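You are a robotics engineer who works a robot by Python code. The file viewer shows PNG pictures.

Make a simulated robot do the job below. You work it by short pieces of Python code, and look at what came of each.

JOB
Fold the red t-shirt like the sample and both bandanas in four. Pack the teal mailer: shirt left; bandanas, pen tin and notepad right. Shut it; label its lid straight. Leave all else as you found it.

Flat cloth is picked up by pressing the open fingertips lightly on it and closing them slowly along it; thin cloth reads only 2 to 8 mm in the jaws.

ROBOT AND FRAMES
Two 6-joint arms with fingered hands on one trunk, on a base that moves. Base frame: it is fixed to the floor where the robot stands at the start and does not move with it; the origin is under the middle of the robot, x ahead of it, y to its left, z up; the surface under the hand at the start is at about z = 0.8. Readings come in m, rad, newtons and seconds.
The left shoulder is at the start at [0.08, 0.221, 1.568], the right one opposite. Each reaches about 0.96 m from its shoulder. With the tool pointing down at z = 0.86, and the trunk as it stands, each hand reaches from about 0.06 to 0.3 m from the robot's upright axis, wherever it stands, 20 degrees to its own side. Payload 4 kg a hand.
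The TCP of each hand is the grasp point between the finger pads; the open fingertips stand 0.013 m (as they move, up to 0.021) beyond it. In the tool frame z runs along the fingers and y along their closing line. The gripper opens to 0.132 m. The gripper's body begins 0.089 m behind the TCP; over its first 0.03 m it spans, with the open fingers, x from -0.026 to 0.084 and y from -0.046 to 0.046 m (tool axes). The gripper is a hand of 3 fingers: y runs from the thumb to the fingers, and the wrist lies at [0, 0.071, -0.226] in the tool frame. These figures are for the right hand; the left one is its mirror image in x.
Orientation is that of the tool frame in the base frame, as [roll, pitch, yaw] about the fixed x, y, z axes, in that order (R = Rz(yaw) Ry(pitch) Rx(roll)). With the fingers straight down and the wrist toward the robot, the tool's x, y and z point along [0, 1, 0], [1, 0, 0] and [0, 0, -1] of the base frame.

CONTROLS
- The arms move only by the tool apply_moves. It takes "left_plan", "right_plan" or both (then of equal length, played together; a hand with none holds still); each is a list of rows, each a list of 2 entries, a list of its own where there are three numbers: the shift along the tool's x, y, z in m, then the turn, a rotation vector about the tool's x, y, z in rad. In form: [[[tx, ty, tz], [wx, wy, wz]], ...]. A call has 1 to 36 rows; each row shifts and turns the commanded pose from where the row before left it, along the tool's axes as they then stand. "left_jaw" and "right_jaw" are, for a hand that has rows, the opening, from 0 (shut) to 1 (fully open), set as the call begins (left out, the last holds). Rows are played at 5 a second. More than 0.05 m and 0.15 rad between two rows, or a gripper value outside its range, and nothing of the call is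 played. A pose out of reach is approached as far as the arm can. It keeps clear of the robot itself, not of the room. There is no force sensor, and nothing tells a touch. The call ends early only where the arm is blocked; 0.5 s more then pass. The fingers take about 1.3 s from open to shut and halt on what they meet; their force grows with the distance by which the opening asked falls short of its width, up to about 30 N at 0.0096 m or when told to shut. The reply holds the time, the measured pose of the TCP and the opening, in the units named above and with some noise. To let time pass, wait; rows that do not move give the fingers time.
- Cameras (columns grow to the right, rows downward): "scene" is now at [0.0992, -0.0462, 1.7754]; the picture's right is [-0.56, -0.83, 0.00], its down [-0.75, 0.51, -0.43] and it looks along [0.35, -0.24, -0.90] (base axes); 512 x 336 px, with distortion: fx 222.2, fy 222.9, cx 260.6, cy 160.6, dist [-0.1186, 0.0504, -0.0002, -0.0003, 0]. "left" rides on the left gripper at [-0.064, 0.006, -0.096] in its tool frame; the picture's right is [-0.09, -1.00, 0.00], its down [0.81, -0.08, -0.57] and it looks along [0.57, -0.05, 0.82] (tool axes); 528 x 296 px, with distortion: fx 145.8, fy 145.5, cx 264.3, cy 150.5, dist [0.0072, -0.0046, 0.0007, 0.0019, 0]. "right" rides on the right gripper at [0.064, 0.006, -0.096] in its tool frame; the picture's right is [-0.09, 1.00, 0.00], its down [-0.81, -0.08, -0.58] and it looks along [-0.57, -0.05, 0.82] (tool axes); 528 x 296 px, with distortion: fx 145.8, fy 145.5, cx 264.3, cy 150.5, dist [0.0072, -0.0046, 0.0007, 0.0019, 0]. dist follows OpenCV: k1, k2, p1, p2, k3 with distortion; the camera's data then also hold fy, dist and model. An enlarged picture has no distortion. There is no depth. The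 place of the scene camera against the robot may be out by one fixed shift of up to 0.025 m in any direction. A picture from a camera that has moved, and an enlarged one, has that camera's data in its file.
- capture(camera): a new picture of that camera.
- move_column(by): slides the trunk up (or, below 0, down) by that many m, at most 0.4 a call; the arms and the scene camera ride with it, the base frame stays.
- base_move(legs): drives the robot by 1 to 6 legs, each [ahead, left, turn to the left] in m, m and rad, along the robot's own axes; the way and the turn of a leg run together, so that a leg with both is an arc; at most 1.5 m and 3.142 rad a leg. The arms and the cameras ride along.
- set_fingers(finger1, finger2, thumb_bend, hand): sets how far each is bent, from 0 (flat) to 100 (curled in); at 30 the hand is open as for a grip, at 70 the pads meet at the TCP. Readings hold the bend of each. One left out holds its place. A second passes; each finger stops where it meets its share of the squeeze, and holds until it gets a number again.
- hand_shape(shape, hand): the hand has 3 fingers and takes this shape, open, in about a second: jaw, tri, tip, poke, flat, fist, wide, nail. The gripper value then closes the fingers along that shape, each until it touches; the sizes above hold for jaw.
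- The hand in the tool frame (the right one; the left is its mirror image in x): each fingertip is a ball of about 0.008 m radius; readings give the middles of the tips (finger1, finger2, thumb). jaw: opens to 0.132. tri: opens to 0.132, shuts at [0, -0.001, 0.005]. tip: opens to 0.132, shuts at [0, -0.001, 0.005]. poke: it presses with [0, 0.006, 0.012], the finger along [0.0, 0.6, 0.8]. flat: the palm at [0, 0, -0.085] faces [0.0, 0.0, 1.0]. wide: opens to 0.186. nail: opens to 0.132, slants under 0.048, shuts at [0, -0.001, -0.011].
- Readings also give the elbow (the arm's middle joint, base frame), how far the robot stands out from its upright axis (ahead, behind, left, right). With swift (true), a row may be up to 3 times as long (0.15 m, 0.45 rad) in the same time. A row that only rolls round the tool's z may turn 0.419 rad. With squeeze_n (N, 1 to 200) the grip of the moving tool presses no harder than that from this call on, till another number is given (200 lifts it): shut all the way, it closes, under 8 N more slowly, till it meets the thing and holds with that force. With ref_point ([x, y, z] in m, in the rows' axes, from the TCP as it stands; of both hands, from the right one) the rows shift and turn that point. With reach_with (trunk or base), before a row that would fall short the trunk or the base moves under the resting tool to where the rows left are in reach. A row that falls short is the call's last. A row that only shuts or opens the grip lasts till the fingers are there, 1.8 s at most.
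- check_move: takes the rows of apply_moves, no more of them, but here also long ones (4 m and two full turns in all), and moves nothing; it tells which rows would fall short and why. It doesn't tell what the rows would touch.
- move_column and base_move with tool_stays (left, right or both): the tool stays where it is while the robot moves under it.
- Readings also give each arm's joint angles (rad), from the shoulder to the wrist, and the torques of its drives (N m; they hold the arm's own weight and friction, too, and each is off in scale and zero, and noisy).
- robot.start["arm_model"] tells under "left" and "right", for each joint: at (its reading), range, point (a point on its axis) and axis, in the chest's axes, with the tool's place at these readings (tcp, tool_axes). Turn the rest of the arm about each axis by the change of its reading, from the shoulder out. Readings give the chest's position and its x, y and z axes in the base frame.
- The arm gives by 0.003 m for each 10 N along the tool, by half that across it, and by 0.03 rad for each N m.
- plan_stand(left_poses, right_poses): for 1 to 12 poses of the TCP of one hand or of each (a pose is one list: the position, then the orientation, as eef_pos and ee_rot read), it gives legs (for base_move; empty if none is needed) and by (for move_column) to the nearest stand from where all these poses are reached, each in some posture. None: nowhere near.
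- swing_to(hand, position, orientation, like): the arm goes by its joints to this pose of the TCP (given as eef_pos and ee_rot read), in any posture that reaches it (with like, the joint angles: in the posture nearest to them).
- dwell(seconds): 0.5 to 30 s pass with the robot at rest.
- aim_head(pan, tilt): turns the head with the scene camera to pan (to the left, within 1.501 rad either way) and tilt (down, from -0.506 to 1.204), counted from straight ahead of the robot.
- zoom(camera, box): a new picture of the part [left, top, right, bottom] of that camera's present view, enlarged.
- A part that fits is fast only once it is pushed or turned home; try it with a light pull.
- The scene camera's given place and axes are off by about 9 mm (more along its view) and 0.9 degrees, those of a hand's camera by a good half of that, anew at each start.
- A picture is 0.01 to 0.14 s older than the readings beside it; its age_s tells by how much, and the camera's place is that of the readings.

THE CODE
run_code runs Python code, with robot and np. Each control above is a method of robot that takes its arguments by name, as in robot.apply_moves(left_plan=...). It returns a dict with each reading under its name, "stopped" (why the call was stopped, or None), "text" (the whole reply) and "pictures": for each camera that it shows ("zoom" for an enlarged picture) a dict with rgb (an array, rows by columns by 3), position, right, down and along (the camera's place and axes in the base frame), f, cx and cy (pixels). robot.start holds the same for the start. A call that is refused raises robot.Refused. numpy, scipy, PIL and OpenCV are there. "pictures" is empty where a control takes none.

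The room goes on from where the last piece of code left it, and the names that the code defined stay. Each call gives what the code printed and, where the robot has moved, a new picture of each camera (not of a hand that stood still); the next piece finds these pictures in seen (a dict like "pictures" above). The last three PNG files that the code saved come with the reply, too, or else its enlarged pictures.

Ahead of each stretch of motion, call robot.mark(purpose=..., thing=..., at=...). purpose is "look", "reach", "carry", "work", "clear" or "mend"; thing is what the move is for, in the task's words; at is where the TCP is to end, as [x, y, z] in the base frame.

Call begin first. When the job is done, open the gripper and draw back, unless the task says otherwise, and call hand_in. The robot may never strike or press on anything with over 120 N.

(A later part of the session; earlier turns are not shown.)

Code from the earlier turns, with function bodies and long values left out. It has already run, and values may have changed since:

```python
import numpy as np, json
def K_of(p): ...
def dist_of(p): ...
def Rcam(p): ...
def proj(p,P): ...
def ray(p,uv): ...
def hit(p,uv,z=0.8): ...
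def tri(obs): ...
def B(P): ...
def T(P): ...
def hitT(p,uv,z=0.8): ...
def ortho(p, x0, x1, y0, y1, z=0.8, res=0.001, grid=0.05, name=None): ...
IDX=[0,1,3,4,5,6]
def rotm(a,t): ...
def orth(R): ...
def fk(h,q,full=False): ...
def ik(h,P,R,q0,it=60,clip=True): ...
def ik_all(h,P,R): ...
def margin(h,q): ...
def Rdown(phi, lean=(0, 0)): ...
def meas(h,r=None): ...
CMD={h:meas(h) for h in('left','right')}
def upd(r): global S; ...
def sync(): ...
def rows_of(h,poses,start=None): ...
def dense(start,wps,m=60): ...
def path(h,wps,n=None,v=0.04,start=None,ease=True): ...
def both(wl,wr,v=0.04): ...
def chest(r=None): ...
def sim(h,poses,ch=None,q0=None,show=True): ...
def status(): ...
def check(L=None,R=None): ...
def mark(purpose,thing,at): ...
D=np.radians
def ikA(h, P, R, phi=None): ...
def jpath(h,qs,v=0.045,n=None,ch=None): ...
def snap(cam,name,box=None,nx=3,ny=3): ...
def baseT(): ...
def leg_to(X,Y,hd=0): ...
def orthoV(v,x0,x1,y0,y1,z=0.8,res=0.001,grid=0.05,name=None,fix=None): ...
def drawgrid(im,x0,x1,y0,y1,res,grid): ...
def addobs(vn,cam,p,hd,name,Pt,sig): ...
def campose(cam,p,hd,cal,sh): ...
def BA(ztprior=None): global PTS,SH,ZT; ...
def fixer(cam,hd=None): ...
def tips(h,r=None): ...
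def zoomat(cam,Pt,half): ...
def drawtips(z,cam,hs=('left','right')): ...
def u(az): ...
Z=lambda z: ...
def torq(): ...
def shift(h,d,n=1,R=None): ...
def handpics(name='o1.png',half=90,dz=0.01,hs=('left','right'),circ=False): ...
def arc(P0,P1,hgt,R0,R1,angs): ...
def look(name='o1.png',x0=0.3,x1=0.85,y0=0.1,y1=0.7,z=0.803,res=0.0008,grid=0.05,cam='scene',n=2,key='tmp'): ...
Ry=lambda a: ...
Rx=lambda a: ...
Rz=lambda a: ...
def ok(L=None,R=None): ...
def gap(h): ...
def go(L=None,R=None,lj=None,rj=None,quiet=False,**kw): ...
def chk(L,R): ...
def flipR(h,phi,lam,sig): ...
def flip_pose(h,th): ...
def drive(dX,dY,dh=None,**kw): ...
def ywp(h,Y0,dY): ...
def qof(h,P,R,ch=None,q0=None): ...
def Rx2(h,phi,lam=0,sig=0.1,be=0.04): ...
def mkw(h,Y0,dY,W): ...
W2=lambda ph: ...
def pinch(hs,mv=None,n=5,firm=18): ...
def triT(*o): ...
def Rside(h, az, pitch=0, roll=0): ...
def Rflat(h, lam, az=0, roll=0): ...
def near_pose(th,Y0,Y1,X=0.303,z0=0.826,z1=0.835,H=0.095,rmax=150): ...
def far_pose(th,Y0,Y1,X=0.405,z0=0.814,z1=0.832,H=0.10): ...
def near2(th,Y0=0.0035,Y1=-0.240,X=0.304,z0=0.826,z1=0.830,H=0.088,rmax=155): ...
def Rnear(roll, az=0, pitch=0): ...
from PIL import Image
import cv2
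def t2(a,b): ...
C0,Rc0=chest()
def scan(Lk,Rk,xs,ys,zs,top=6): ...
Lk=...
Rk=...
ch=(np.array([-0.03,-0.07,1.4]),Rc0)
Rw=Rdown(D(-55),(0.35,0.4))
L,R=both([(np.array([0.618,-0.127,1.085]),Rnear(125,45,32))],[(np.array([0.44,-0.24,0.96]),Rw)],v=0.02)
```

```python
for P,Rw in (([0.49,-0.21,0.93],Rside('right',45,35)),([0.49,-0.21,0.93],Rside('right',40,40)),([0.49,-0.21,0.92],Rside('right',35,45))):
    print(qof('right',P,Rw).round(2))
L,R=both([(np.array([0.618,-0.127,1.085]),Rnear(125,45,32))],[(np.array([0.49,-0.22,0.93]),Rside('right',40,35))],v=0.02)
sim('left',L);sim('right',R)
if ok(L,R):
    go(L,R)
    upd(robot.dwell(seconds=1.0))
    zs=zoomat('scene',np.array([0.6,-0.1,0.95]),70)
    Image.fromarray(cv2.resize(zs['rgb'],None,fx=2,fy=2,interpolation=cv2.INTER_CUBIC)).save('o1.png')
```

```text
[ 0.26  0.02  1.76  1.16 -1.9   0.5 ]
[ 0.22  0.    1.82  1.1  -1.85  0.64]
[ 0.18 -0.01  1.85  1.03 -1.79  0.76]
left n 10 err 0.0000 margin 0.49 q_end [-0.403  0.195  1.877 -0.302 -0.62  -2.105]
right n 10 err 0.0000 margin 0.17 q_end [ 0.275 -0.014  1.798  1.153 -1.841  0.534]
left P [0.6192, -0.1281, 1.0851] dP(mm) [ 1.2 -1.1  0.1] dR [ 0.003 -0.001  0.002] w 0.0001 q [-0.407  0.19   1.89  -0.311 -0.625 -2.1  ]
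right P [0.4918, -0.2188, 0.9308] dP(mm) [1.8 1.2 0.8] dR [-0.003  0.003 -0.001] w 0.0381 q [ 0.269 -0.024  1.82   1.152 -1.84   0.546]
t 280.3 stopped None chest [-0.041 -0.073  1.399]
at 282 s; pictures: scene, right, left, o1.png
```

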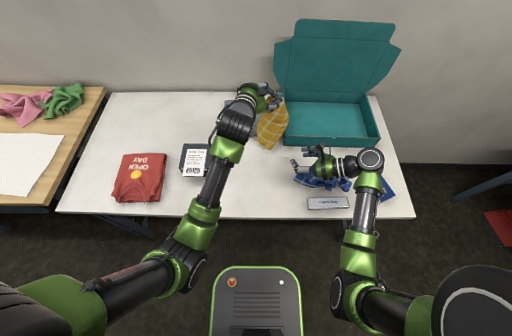

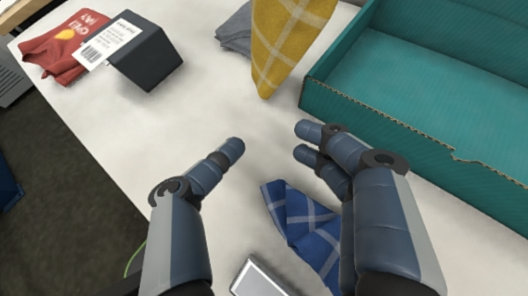

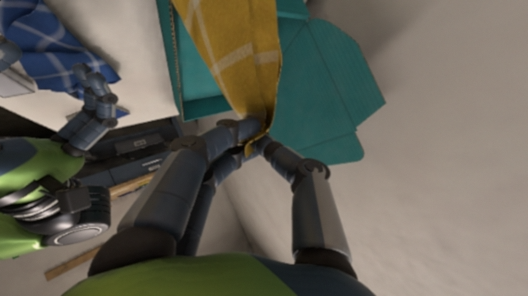

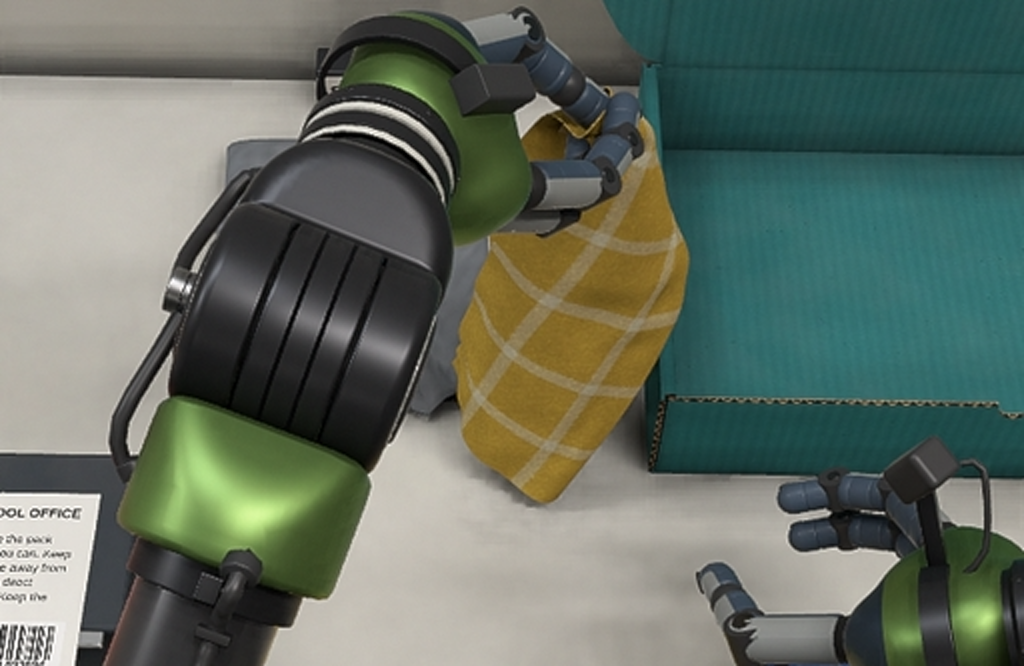

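```python
P0=CMD['left'][0].copy();d=u(155)
mark('carry','yellow bandana',P0+0.155*d-Z(0.14))
L=path('left',[(P0+0.045*d-Z(0.032),Rnear(125,45,35)),(P0+0.155*d-Z(0.14),Rnear(125,43,42))],v=0.018)
sim('left',L)
if ok(L):
    go(L)
    zs=zoomat('scene',np.array([0.52,-0.07,0.85]),60)
    Image.fromarray(cv2.resize(zs['rgb'],None,fx=2,fy=2,interpolation=cv2.INTER_CUBIC)).save('o1.png')
    zr=zoomat('right',np.array([0.52,-0.07,0.85]),130)
    Image.fromarray(cv2.resize(zr['rgb'],None,fx=2,fy=2,interpolation=cv2.INTER_CUBIC)).save('o2.png')
```

```text
left n 13 err 0.0000 margin 0.52 q_end [-0.434 -0.244  2.041 -0.505 -0.533 -1.957]
left P [0.4794, -0.0622, 0.9445] dP(mm) [ 1.9 -0.7 -0.5] dR [ 0. -0. -0.] w 0.0001 q [-0.431 -0.248  2.047 -0.501 -0.531 -1.963]
right P [0.4917, -0.2185, 0.9308] dP(mm) [1.7 1.5 0.8] dR [-0.003  0.003 -0.001] w 0.0381 q [ 0.269 -0.023  1.819  1.15  -1.838  0.546]
t 285.1 stopped None chest [-0.044 -0.072  1.398]
at 285 s; pictures: scene, left, o1.png, o2.png
```

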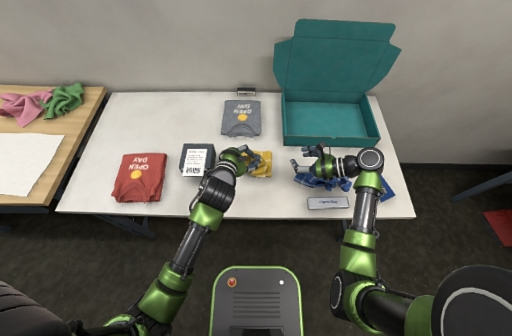

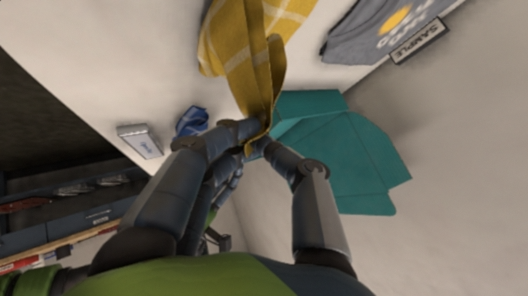

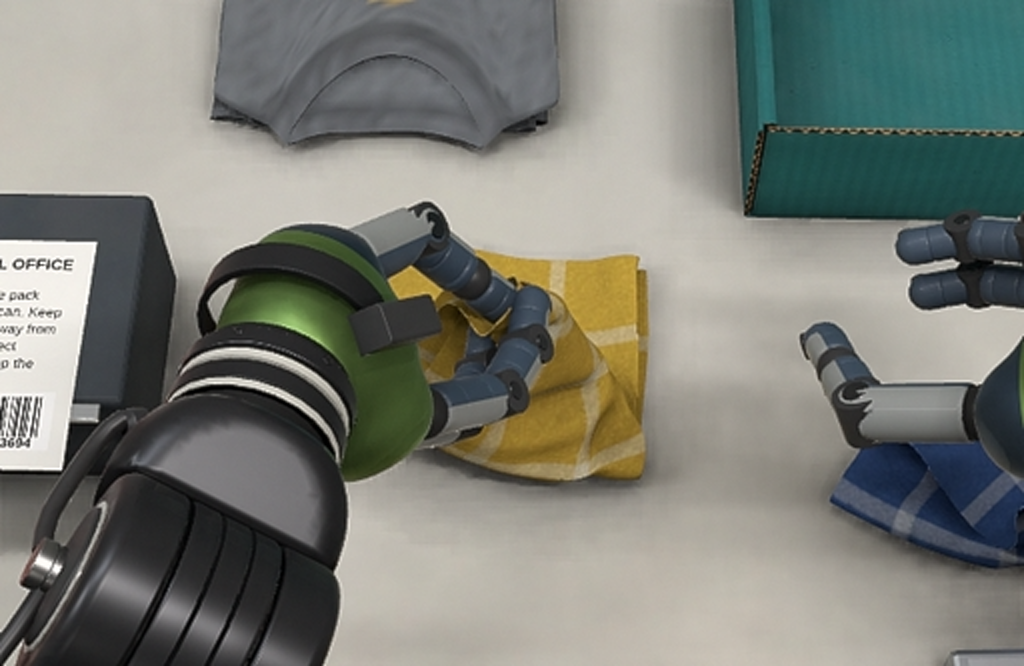

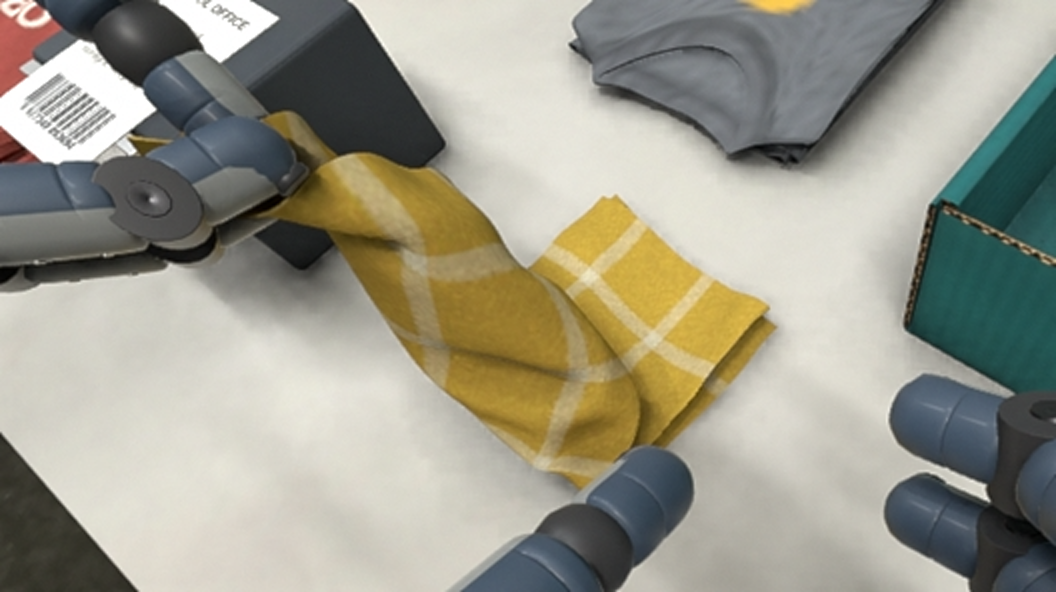

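```python
zr=zoomat('right',np.array([0.56,-0.10,0.80]),50)
Image.fromarray(cv2.resize(zr['rgb'],None,fx=2,fy=2,interpolation=cv2.INTER_CUBIC)).save('o1.png')
zl=robot.zoom(camera='left',box=[160,0,380,150])['pictures']['zoom']
Image.fromarray(cv2.resize(zl['rgb'],None,fx=2,fy=2,interpolation=cv2.INTER_CUBIC)).save('o2.png')
look('o3.png',0.40,0.68,-0.2,0.08,res=0.0004)
```

```text
at 285 s; pictures: o1.png, o2.png, o3.png
```

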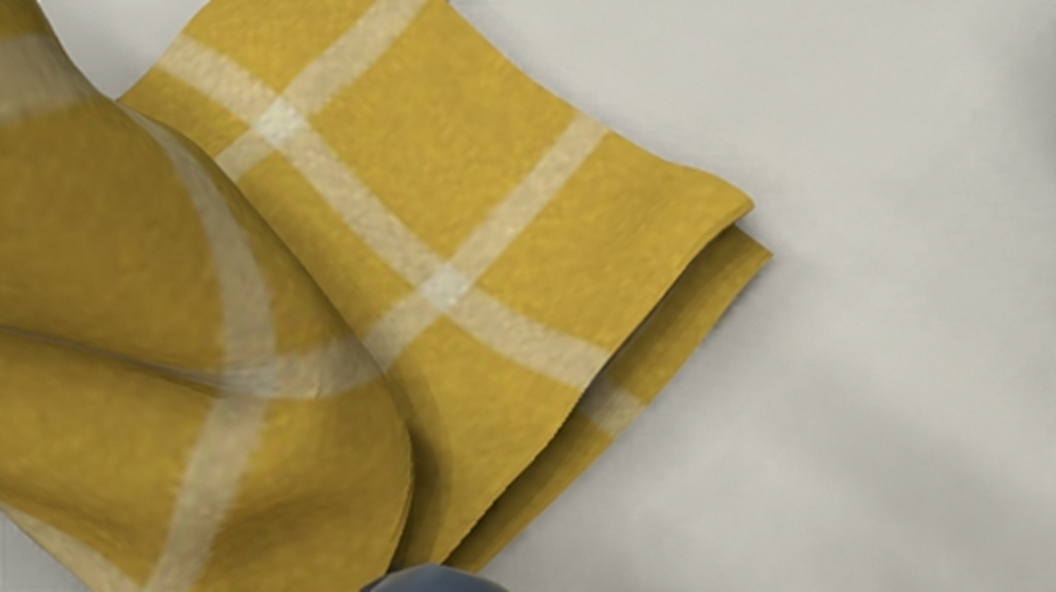

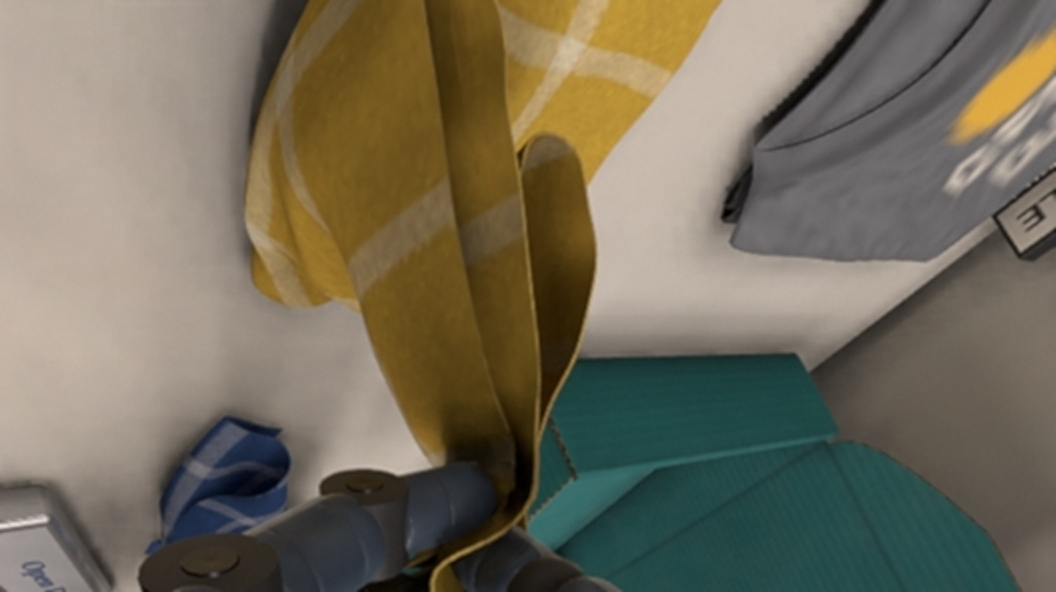

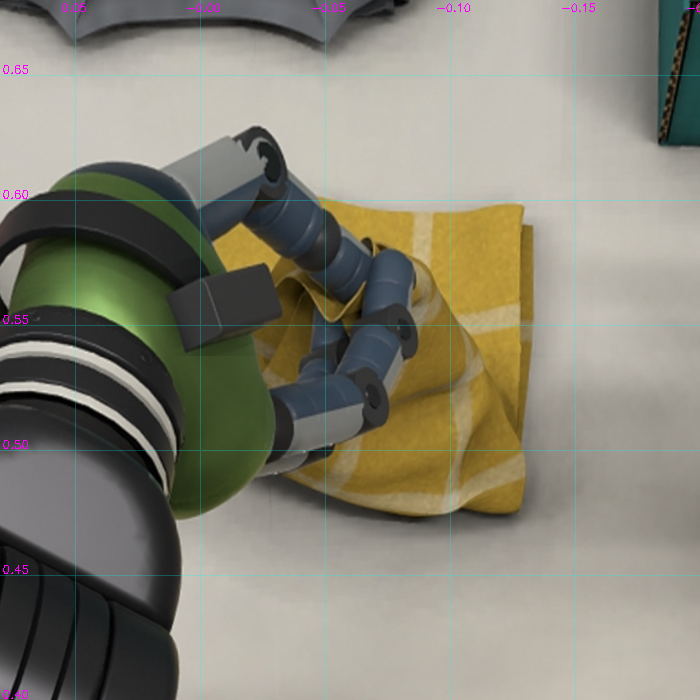

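```python
mark('carry','yellow bandana',[0.372,-0.016,0.848])
L=path('left',[(np.array([0.372,-0.016,0.848]),Rnear(128,40,48))],v=0.018)
sim('left',L)
if ok(L):
    go(L)
    look('o1.png',0.30,0.65,-0.2,0.12,res=0.0004)
    zr=zoomat('right',np.array([0.46,-0.05,0.81]),130)
    Image.fromarray(cv2.resize(zr['rgb'],None,fx=2,fy=2,interpolation=cv2.INTER_CUBIC)).save('o2.png')
```

```text
left n 10 err 0.0000 margin 0.52 q_end [-0.511 -0.512  2.    -0.982 -0.431 -1.5  ]
left P [0.3732, -0.0164, 0.8495] dP(mm) [ 1.2 -0.4  1.5] dR [-0.001  0.004 -0.005] w 0.0001 q [-0.51  -0.52   2.009 -0.974 -0.428 -1.508]
right P [0.4918, -0.2185, 0.9308] dP(mm) [1.8 1.5 0.8] dR [-0.003  0.003 -0.001] w 0.0381 q [ 0.267 -0.021  1.817  1.15  -1.838  0.546]
t 288.0 stopped None chest [-0.044 -0.072  1.398]
at 288 s; pictures: scene, left, o1.png, o2.png
```

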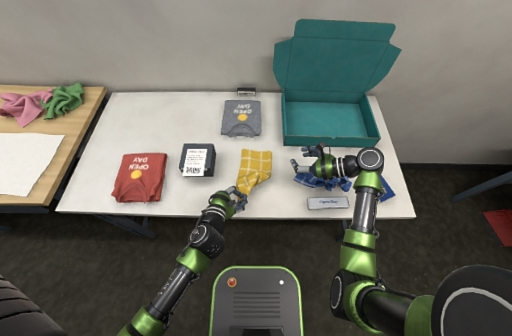

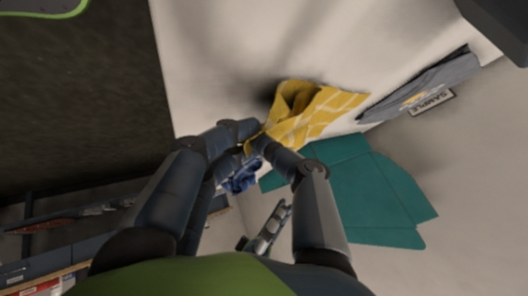

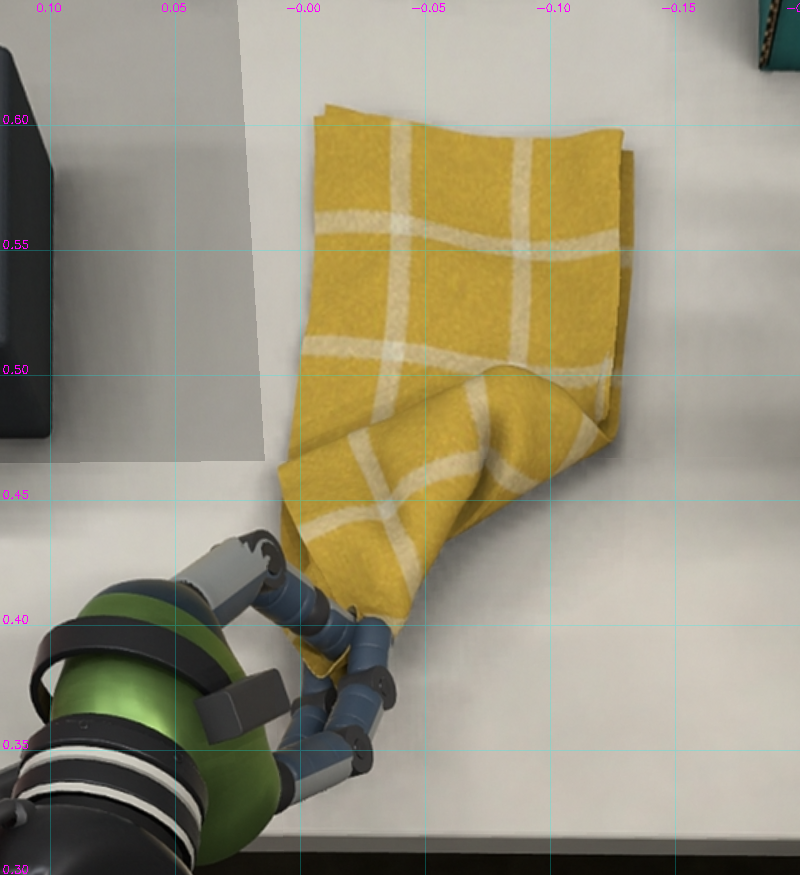

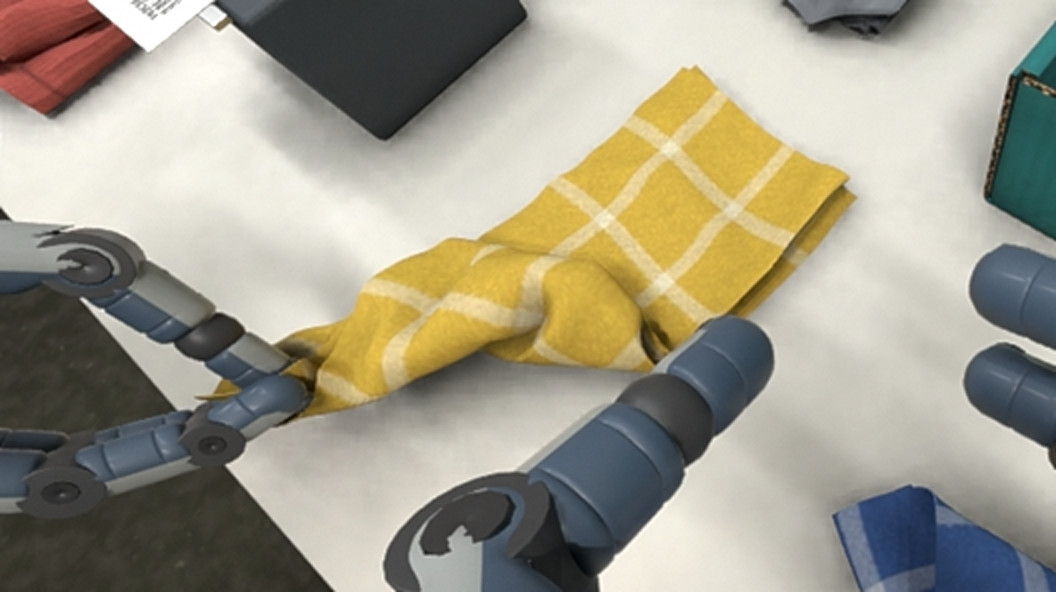

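```python
zl=robot.zoom(camera='left',box=[240,50,390,160])['pictures']['zoom']
zs=zoomat('scene',np.array([0.45,-0.03,0.82]),30)
zr=zoomat('right',np.array([0.46,-0.03,0.82]),60)
for z,n in ((zs,'o1.png'),(zr,'o2.png'),(zl,'o3.png')):
    Image.fromarray(cv2.resize(z['rgb'],None,fx=2,fy=2,interpolation=cv2.INTER_CUBIC)).save(n)
print(gap('left'))
```

```text
[9.4 5.1]
at 288 s; pictures: o1.png, o2.png, o3.png
```

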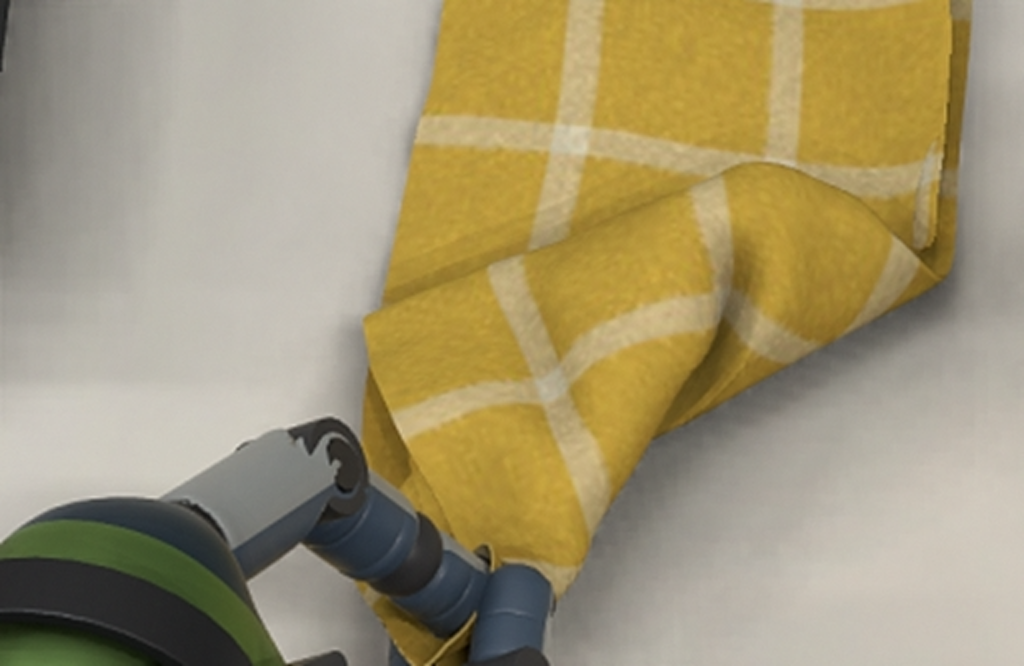

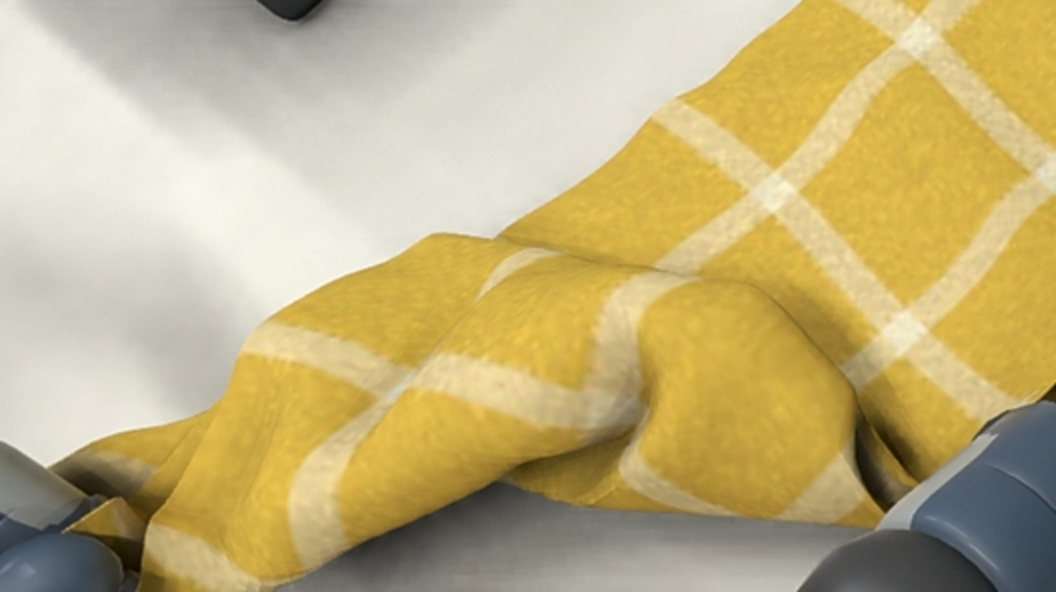

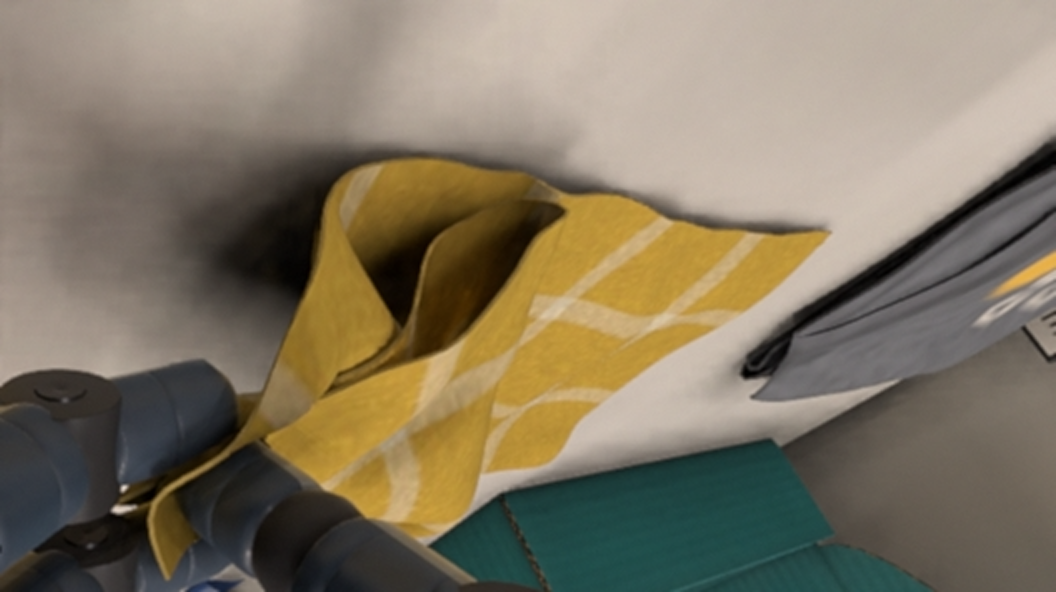

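```python
def t3(a=None,b=None,c=None):
    o=[]
    if a:o.append(('scene',zs,(a[0]/2,a[1]/2)))
    if b:o.append(('right',zr,(b[0]/2,b[1]/2)))
    if c:o.append(('left',zl,(c[0]/2,c[1]/2)))
    return triT(*o)
Ac=t3((365,318),(435,235),(565,210))
s1=t3((505,262),(540,253),(533,310))
x1=t3((550,385),(405,382),(425,410))
e1=t3((400,425),(252,338),(445,352))
s2=t3((708,185),(665,275))
x2=t3((720,305),(610,412))
f1=t3((560,140),(772,192));f2=t3((783,175),(905,328))
```

```text
[0.458 0.008 0.814] [array([-1.8, -0.9]), array([0.7, 0.4]), array([-1.8,  1.1])]
[ 0.471 -0.02   0.818] [array([-8.7, -0.7]), array([ 5.2, -1.7]), array([-7.4,  5.3])]
[ 0.436 -0.033  0.833] [array([-7.6, -5.1]), array([ 3.5, -4.1]), array([-12.3,   3.4])]
[ 0.423 -0.004  0.836] [array([-0.9, -1.3]), array([-0.1, -0.2]), array([-2.2,  0.2])]
[ 0.478 -0.07   0.844] [array([-0.8, -1.9]), array([-0.2,  2.5])]
[ 0.453 -0.073  0.834] [array([-0.6, -1. ]), array([-0. ,  1.4])]
[ 0.511 -0.035  0.8  ] [array([-0.1, -0.4]), array([-0.1,  0.5])]
[ 0.502 -0.087  0.803] [array([-1.2, -2.7]), array([-0.3,  3.3])]
at 288 s; pictures: none, as the robot has not moved
```

```python
def handpts(h,P,R,w=0.0):
    s=1 if h=='right' else -1
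    e=w/2;k=0.036+e*0.75
    pts=[]
    for x,sg in((0.012,1),(-0.012,1),(0,-1)):
        ch=[np.array([x,sg*(0.008+e),0.005]),np.array([x,sg*(0.022+e),-0.014]),np.array([x,sg*k,-0.04]),np.array([x,sg*0.03,-0.09])]
        for a,b in zip(ch,ch[1:]):
            for t in np.linspace(0,1,4):pts.append((a+(b-a)*t,0.0115))
    pts+=[(np.array([0,0.005,-0.115]),0.046),(np.array([0,0.025,-0.16]),0.046),(np.array([0,0.071,-0.226]),0.055),(np.array([s*0.066,0.006,-0.105]),0.022)]
    return np.array([P+R@p for p,_ in pts]),np.array([r for _,r in pts])
def clr(PL,RL,PR,RR,wl=0,wr=0):
    a,ra=handpts('left',np.array(PL),RL,wl);b,rb=handpts('right',np.array(PR),RR,wr)
    d=np.linalg.norm(a[:,None]-b[None],axis=2)-ra[:,None]-rb[None]
    i,j=np.unravel_index(d.argmin(),d.shape);return round(d.min(),3),int(i),int(j)
PR=np.array([0.449,-0.0145,0.820])
for phi in(-60,-72):
    for le in((0,0.1),(-0.1,0.1),(0.1,0.1),(0,0.25)):
        RR=Rdown(D(phi),le)
        print(phi,le,qof('right',PR,RR).round(2),qof('right',PR+Z(0.05),RR)[4].round(2),clr(*CMD['left'],PR,RR,0,0.05),clr(*CMD['left'],PR+Z(0.05),RR,0,0.05))
for phi in (-140,-155,-165):
    print(phi,qof('right',[0.585,-0.11,0.82],Rdown(D(phi),(0,0.1)),q0=np.array([-0.2,0.34,0,1.28,0.52,-1.03,2.45])).round(2))
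```

```text
-60 (0, 0.1) [-0.4   0.3   1.34  0.79 -1.67  1.5 ] -1.77 (np.float64(0.022), 30, 33) (np.float64(0.021), 31, 29)
-60 (-0.1, 0.1) [-0.39  0.36  1.23  0.83 -1.72  1.53] -1.82 (np.float64(0.028), 30, 33) (np.float64(0.024), 31, 27)
-60 (0.1, 0.1) [-0.42  0.24  1.43  0.75 -1.61  1.47] -1.72 (np.float64(0.017), 30, 33) (np.float64(0.019), 31, 30)
-60 (0, 0.25) [-0.34  0.27  1.34  0.92 -1.65  1.4 ] -1.74 (np.float64(0.02), 30, 33) (np.float64(0.021), 31, 29)
-72 (0, 0.1) [-0.4   0.26  1.4   0.79 -1.55  1.67] -1.65 (np.float64(0.032), 30, 33) (np.float64(0.032), 31, 29)
-72 (-0.1, 0.1) [-0.38  0.32  1.3   0.83 -1.6   1.7 ] -1.7 (np.float64(0.037), 30, 33) (np.float64(0.033), 31, 27)
-72 (0.1, 0.1) [-0.42  0.2   1.48  0.75 -1.48  1.64] -1.59 (np.float64(0.025), 31, 34) (np.float64(0.029), 31, 29)
-72 (0, 0.25) [-0.34  0.23  1.39  0.94 -1.53  1.57] -1.61 (np.float64(0.029), 30, 33) (np.float64(0.031), 31, 27)
-140 [-0.22  0.36  1.26  0.46 -0.99  2.57]
-155 [-0.26  0.34  1.29  0.24 -0.92  2.92]
-165 [-0.28  0.34  1.3   0.08 -0.91  3.17]
at 288 s; pictures: none, as the robot has not moved
```

```python
RR=Rdown(D(-71),(0,0.08))
mark('reach','yellow bandana, closed corner',PR)
R=path('right',[(np.array([0.475,-0.11,0.905]),Rdown(D(-62),(0.2,0.35))),(PR+[0.002,-0.003,0.045],RR)],v=0.035)
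sim('right',R)
print(min(clr(*CMD['left'],P_,R_,0,0.05)[0] for P_,R_ in R))
if ok(None,R):
    go(None,R,rj=0.05/0.132)
    zr=zoomat('right',PR,70);Image.fromarray(cv2.resize(drawtips(zr,'right',('right',)),None,fx=2,fy=2,interpolation=cv2.INTER_CUBIC)).save('o1.png')
    zl=robot.zoom(camera='left',box=[240,50,400,170])['pictures']['zoom'];Image.fromarray(cv2.resize(zl['rgb'],None,fx=2,fy=2,interpolation=cv2.INTER_CUBIC)).save('o2.png')
    print(tips('right'))
```

```text
right n 10 err 0.0000 margin 0.16 q_end [-0.403  0.275  1.512  0.775 -1.657  1.756]
0.032
left P [0.3726, -0.0177, 0.8479] dP(mm) [ 0.6 -1.7 -0.1] dR [-0.001  0.004 -0.005] w 0.0001 q [-0.511 -0.522  2.011 -0.976 -0.429 -1.506]
right P [0.4509, -0.017, 0.864] dP(mm) [-0.1  0.5 -1. ] dR [-0.003 -0.002  0.005] w 0.0488 q [-0.414  0.264  1.527  0.77  -1.653  1.761]
t 291.0 stopped None chest [-0.042 -0.072  1.399]
[[ 0.474 -0.043  0.857]
 [ 0.451 -0.051  0.855]
 [ 0.439  0.014  0.863]]
at 291 s; pictures: scene, right, o1.png, o2.png
```

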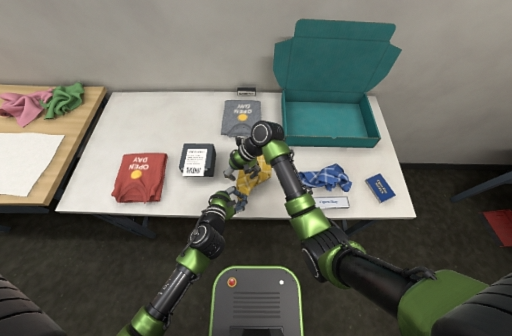

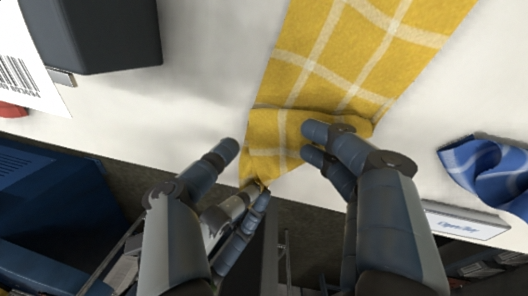

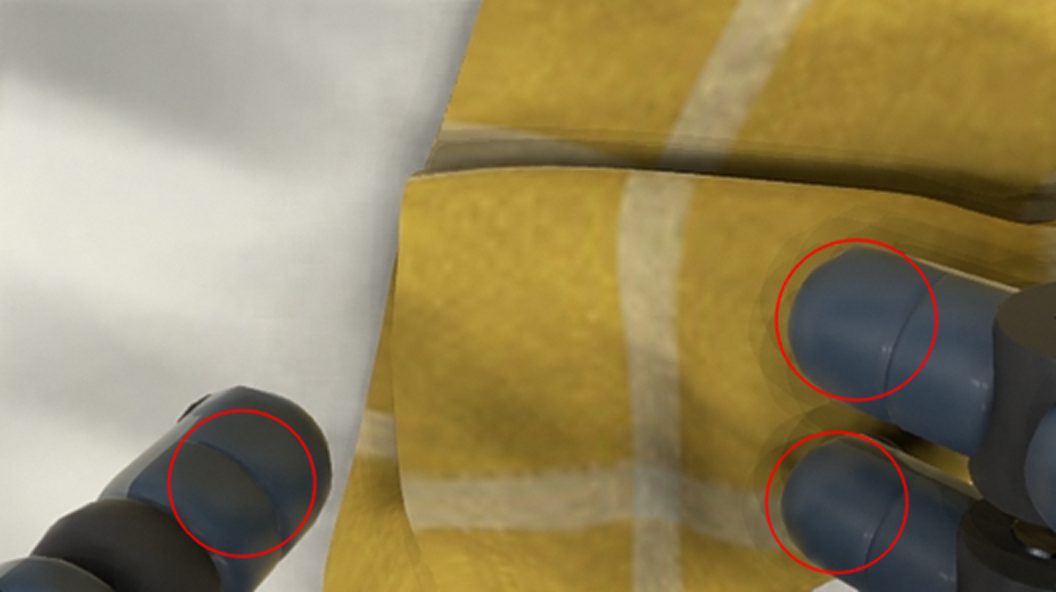

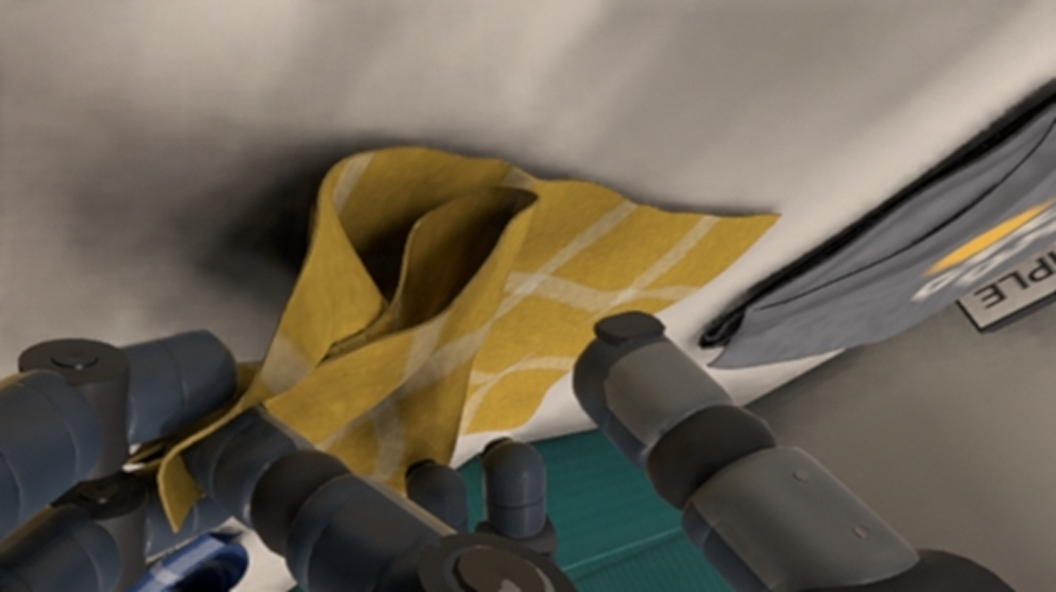

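```python
RR=Rdown(D(-71),(0,0.03))
R=path('right',[(np.array([0.448,-0.014,0.8235]),RR)],v=0.012)
go(None,R,quiet=True);print(tips('right'))
zl=robot.zoom(camera='left',box=[240,50,400,170])['pictures']['zoom'];zr=zoomat('right',PR,70)
Image.fromarray(np.hstack([zl['rgb'],zr['rgb']])).save('o1.png')
```

```text
[[ 0.471 -0.04   0.818]
 [ 0.448 -0.048  0.816]
 [ 0.436  0.017  0.821]]
at 292 s; pictures: scene, right, o1.png
```

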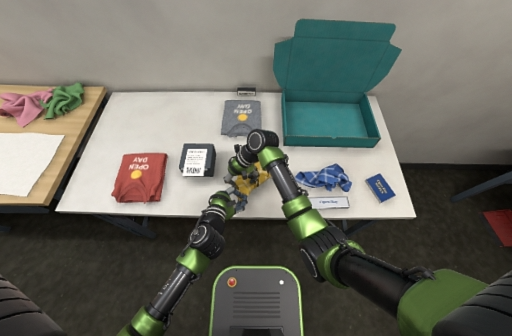

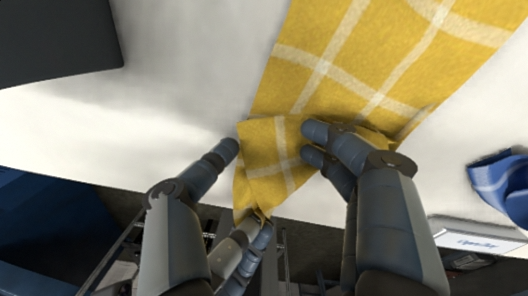

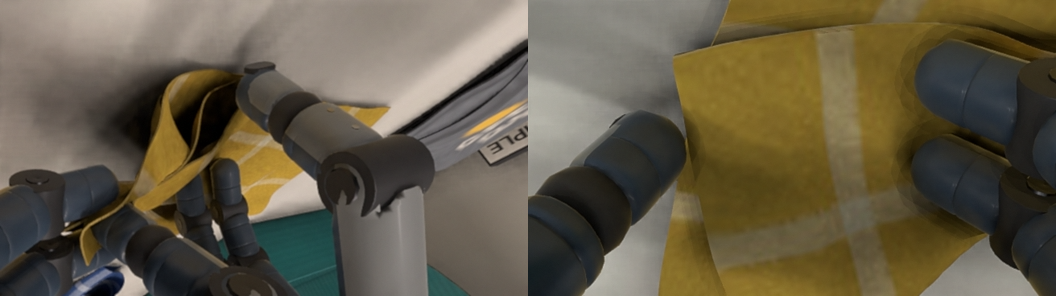

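```python
pinch(['right'],n=7)
zl=robot.zoom(camera='left',box=[240,50,400,170])['pictures']['zoom'];zr=zoomat('right',PR,70)
Image.fromarray(cv2.resize(zl['rgb'],None,fx=2,fy=2,interpolation=cv2.INTER_CUBIC)).save('o1.png')
Image.fromarray(cv2.resize(zr['rgb'],None,fx=2,fy=2,interpolation=cv2.INTER_CUBIC)).save('o2.png')
print(gap('left'))
```

```text
slow [array([15.2, 12.1])]
firm [array([10.1,  9.3])]
[9.4 5.1]
at 295 s; pictures: scene, right, o1.png, o2.png
```

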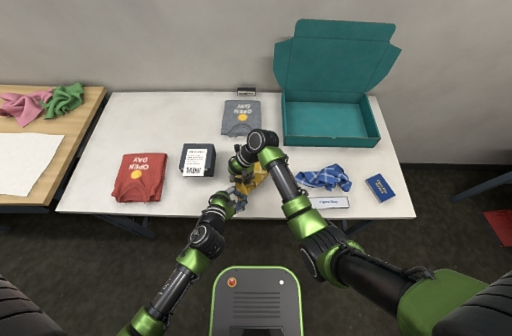

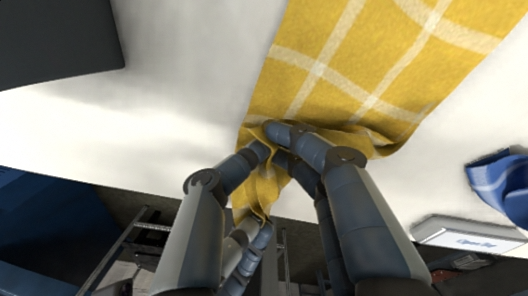

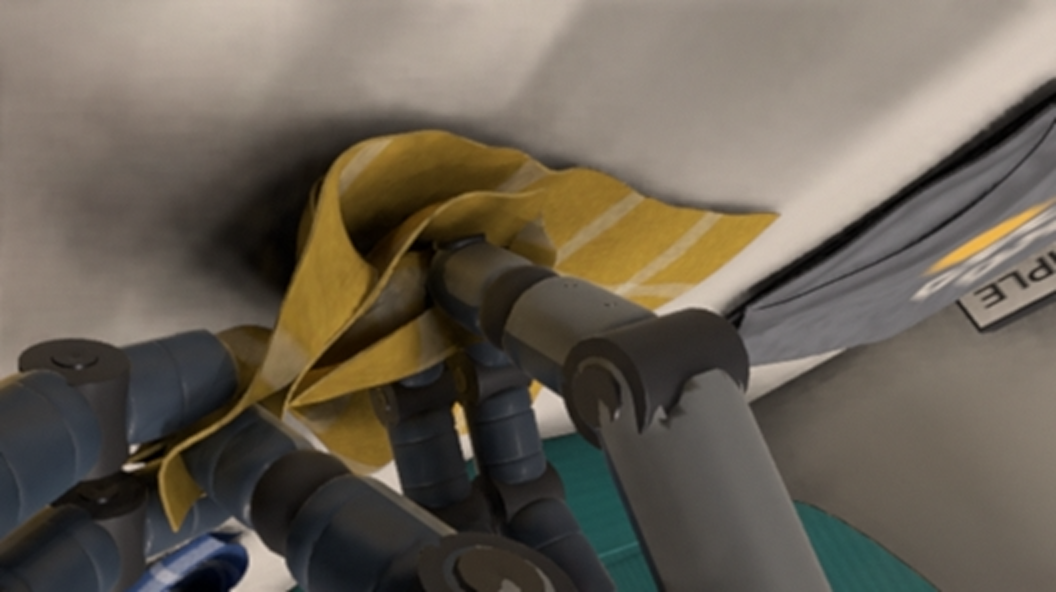

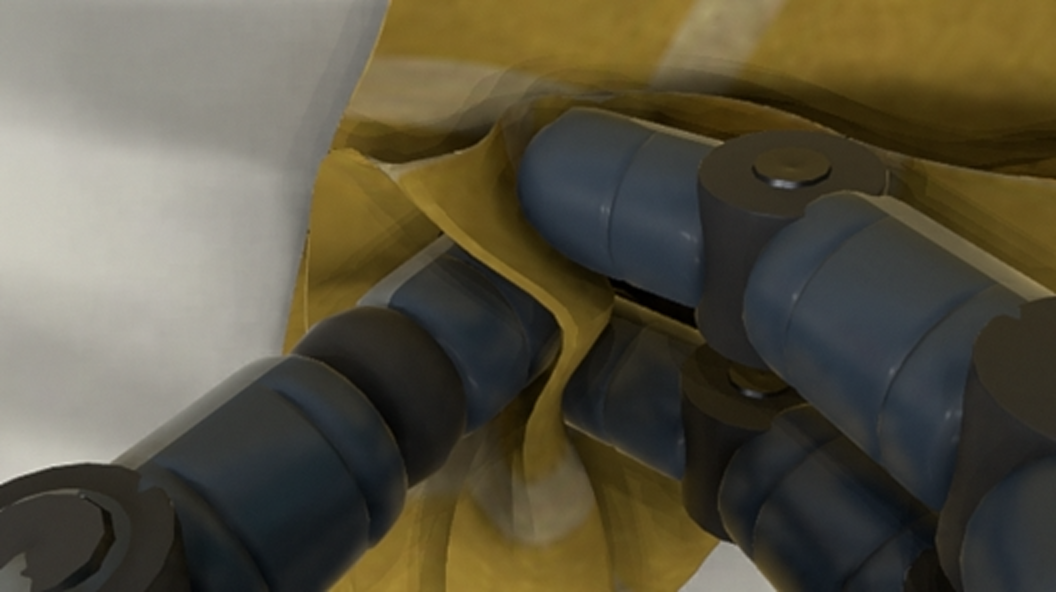

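```python
from scipy.interpolate import PchipInterpolator as PC
PL0=CMD['left'][0].copy();PR0=CMD['right'][0].copy()
ts=[0,0.27,0.55,0.8,1.0]
fL=PC(ts,[PL0,[0.41,-0.017,0.89],[0.475,-0.019,0.903],[0.545,-0.021,0.872],[0.588,-0.022,0.834]])
oL=PC(ts,[[128,40,48],[103,45,48],[68,55,50],[35,65,54],[15,72,58]])
rel0=PR0-PL0;print(rel0,np.linalg.norm(rel0))
fr=PC(ts,[[np.degrees(np.arctan2(rel0[1],rel0[0])),np.degrees(np.arcsin(rel0[2]/np.linalg.norm(rel0))),np.linalg.norm(rel0)],[-42,-10,0.081],[-84,-3,0.084],[-93,-3,0.085],[-95,-4,0.085]])
oR=PC(ts,[[-71,0,0.03],[-100,0,0.1],[-135,0.03,0.18],[-147,0.0,0.18],[-150,-0.03,0.15]])
def yflip(t):
    PL=fL(t);a,e,r=fr(t);PRr=PL+r*(np.cos(D(e))*u(a)+Z(np.sin(D(e))));p,lx,ly=oR(t)
    return (PL,Rnear(*oL(t))),(PRr,Rdown(D(p),(lx,ly)))
n=26
w=np.minimum(1,np.minimum(np.arange(1,n+1),np.arange(n,0,-1))/2.2);tt=np.cumsum(w)/w.sum()
LR=[yflip(t) for t in tt];L=[a for a,b in LR];R=[b for a,b in LR]
ql=sim('left',L);qr=sim('right',R)
print(ql[::5,IDX].round(2));print(qr[::5,IDX].round(2))
print([clr(*a,*b)[0] for a,b in LR][::2]);print(R[-1][0],ok(L,R))
```

```text
[ 0.076  0.002 -0.024] 0.07966454669424787
left n 26 err 0.0000 margin 0.44 q_end [-0.228  0.42   1.227 -0.192 -1.568 -1.249]
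right n 26 err 0.0000 margin 0.19 q_end [-0.23   0.343  1.303  0.374 -0.973  2.799]
[[-0.51 -0.51  2.01 -0.96 -0.45 -1.51]
 [-0.46 -0.43  2.09 -0.65 -0.7  -1.63]
 [-0.38 -0.26  2.07 -0.42 -1.   -1.63]
 [-0.3  -0.02  1.92 -0.28 -1.33 -1.54]
 [-0.25  0.23  1.58 -0.21 -1.53 -1.38]
 [-0.23  0.42  1.23 -0.19 -1.57 -1.25]]
[[-0.42  0.27  1.42  0.73 -1.57  1.74]
 [-0.32  0.2   1.63  0.72 -1.49  2.03]
 [-0.25  0.1   1.79  0.62 -1.32  2.4 ]
 [-0.25  0.12  1.78  0.46 -1.19  2.71]
 [-0.23  0.23  1.55  0.4  -1.08  2.8 ]
 [-0.23  0.34  1.3   0.37 -0.97  2.8 ]]
[np.float64(0.033), np.float64(0.035), np.float64(0.039), np.float64(0.042), np.float64(0.039), np.float64(0.037), np.float64(0.037), np.float64(0.038), np.float64(0.04), np.float64(0.041), np.float64(0.042), np.float64(0.041), np.float64(0.041)]
[ 0.581 -0.106  0.828] True
at 295 s; pictures: scene
```

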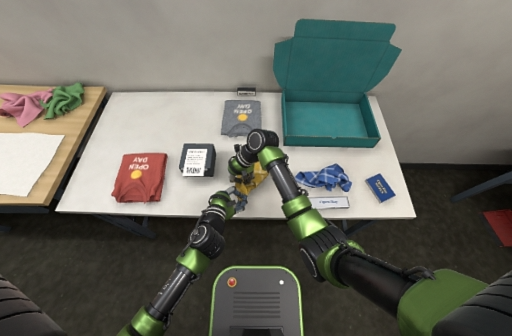

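```python
mark('work','yellow bandana, second fold',[0.588,-0.022,0.834])
go(L[:14],R[:14],squeeze_n=25)
print(gap('left'),gap('right'))
look('o1.png',0.35,0.70,-0.22,0.1,res=0.0005)
handpics('o2.png',half=130,dz=0.05)
```

```text
left P [0.4738, -0.0187, 0.9044] dP(mm) [1.3 0.2 1.4] dR [ 0.003 -0.    -0.001] w 0.0001 q [-0.323 -0.129  2.019 -0.326 -1.211 -1.599]
right P [0.483, -0.1024, 0.8984] dP(mm) [ 0.8 -0.2 -0.2] dR [0.001 0.003 0.003] w 0.0 q [-0.251  0.084  1.84   0.503 -1.227  2.635]
t 298.7 stopped None chest [-0.041 -0.071  1.399]
[8.  2.8] [10.6  7.9]
at 299 s; pictures: scene, right, left, o1.png, o2.png
```

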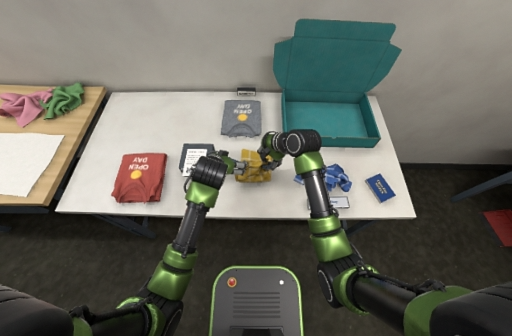

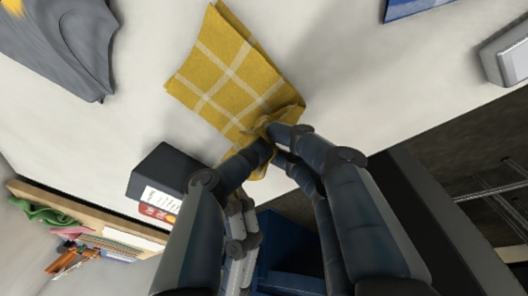

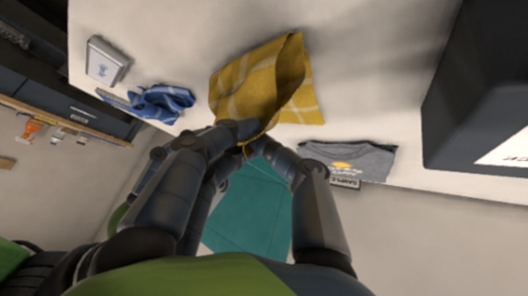

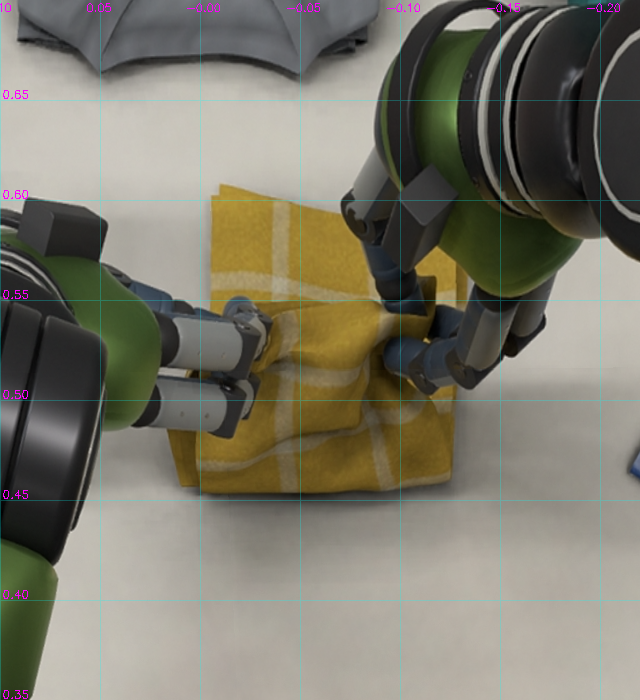

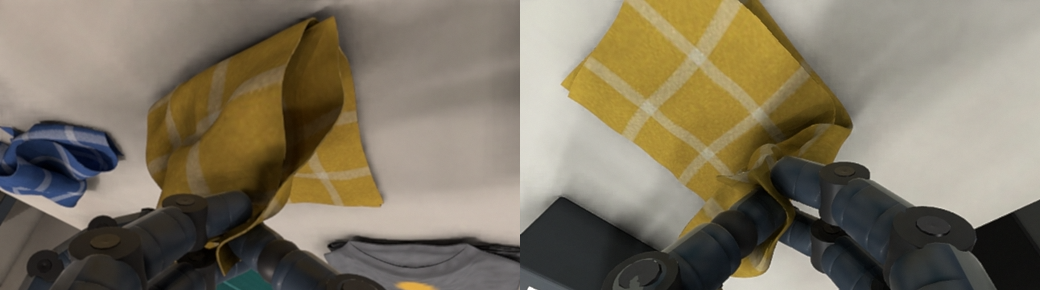

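```python
go(L[14:],R[14:])
print(gap('left'),gap('right'))
look('o1.png',0.40,0.70,-0.2,0.08,res=0.0004)
zl=zoomat('left',meas('left')[0]-Z(0.01),110);zr=zoomat('right',meas('right')[0]-Z(0.01),110)
Image.fromarray(cv2.resize(zl['rgb'],None,fx=2,fy=2,interpolation=cv2.INTER_CUBIC)).save('o2.png')
Image.fromarray(cv2.resize(zr['rgb'],None,fx=2,fy=2,interpolation=cv2.INTER_CUBIC)).save('o3.png')
```

```text
left P [0.5886, -0.0221, 0.8323] dP(mm) [ 0.6 -0.1 -1.7] dR [ 0.004  0.004 -0.003] w 0.0001 q [-0.229  0.41   1.251 -0.195 -1.581 -1.255]
right P [0.5808, -0.1061, 0.8284] dP(mm) [0.2 0.4 0.3] dR [-0.002 -0.002 -0.001] w 0.0 q [-0.237  0.33   1.33   0.363 -0.981  2.81 ]
t 301.8 stopped None chest [-0.04  -0.072  1.399]
[8.  2.8] [10.6  7.9]
at 302 s; pictures: scene, right, left, o1.png, o2.png, o3.png
```

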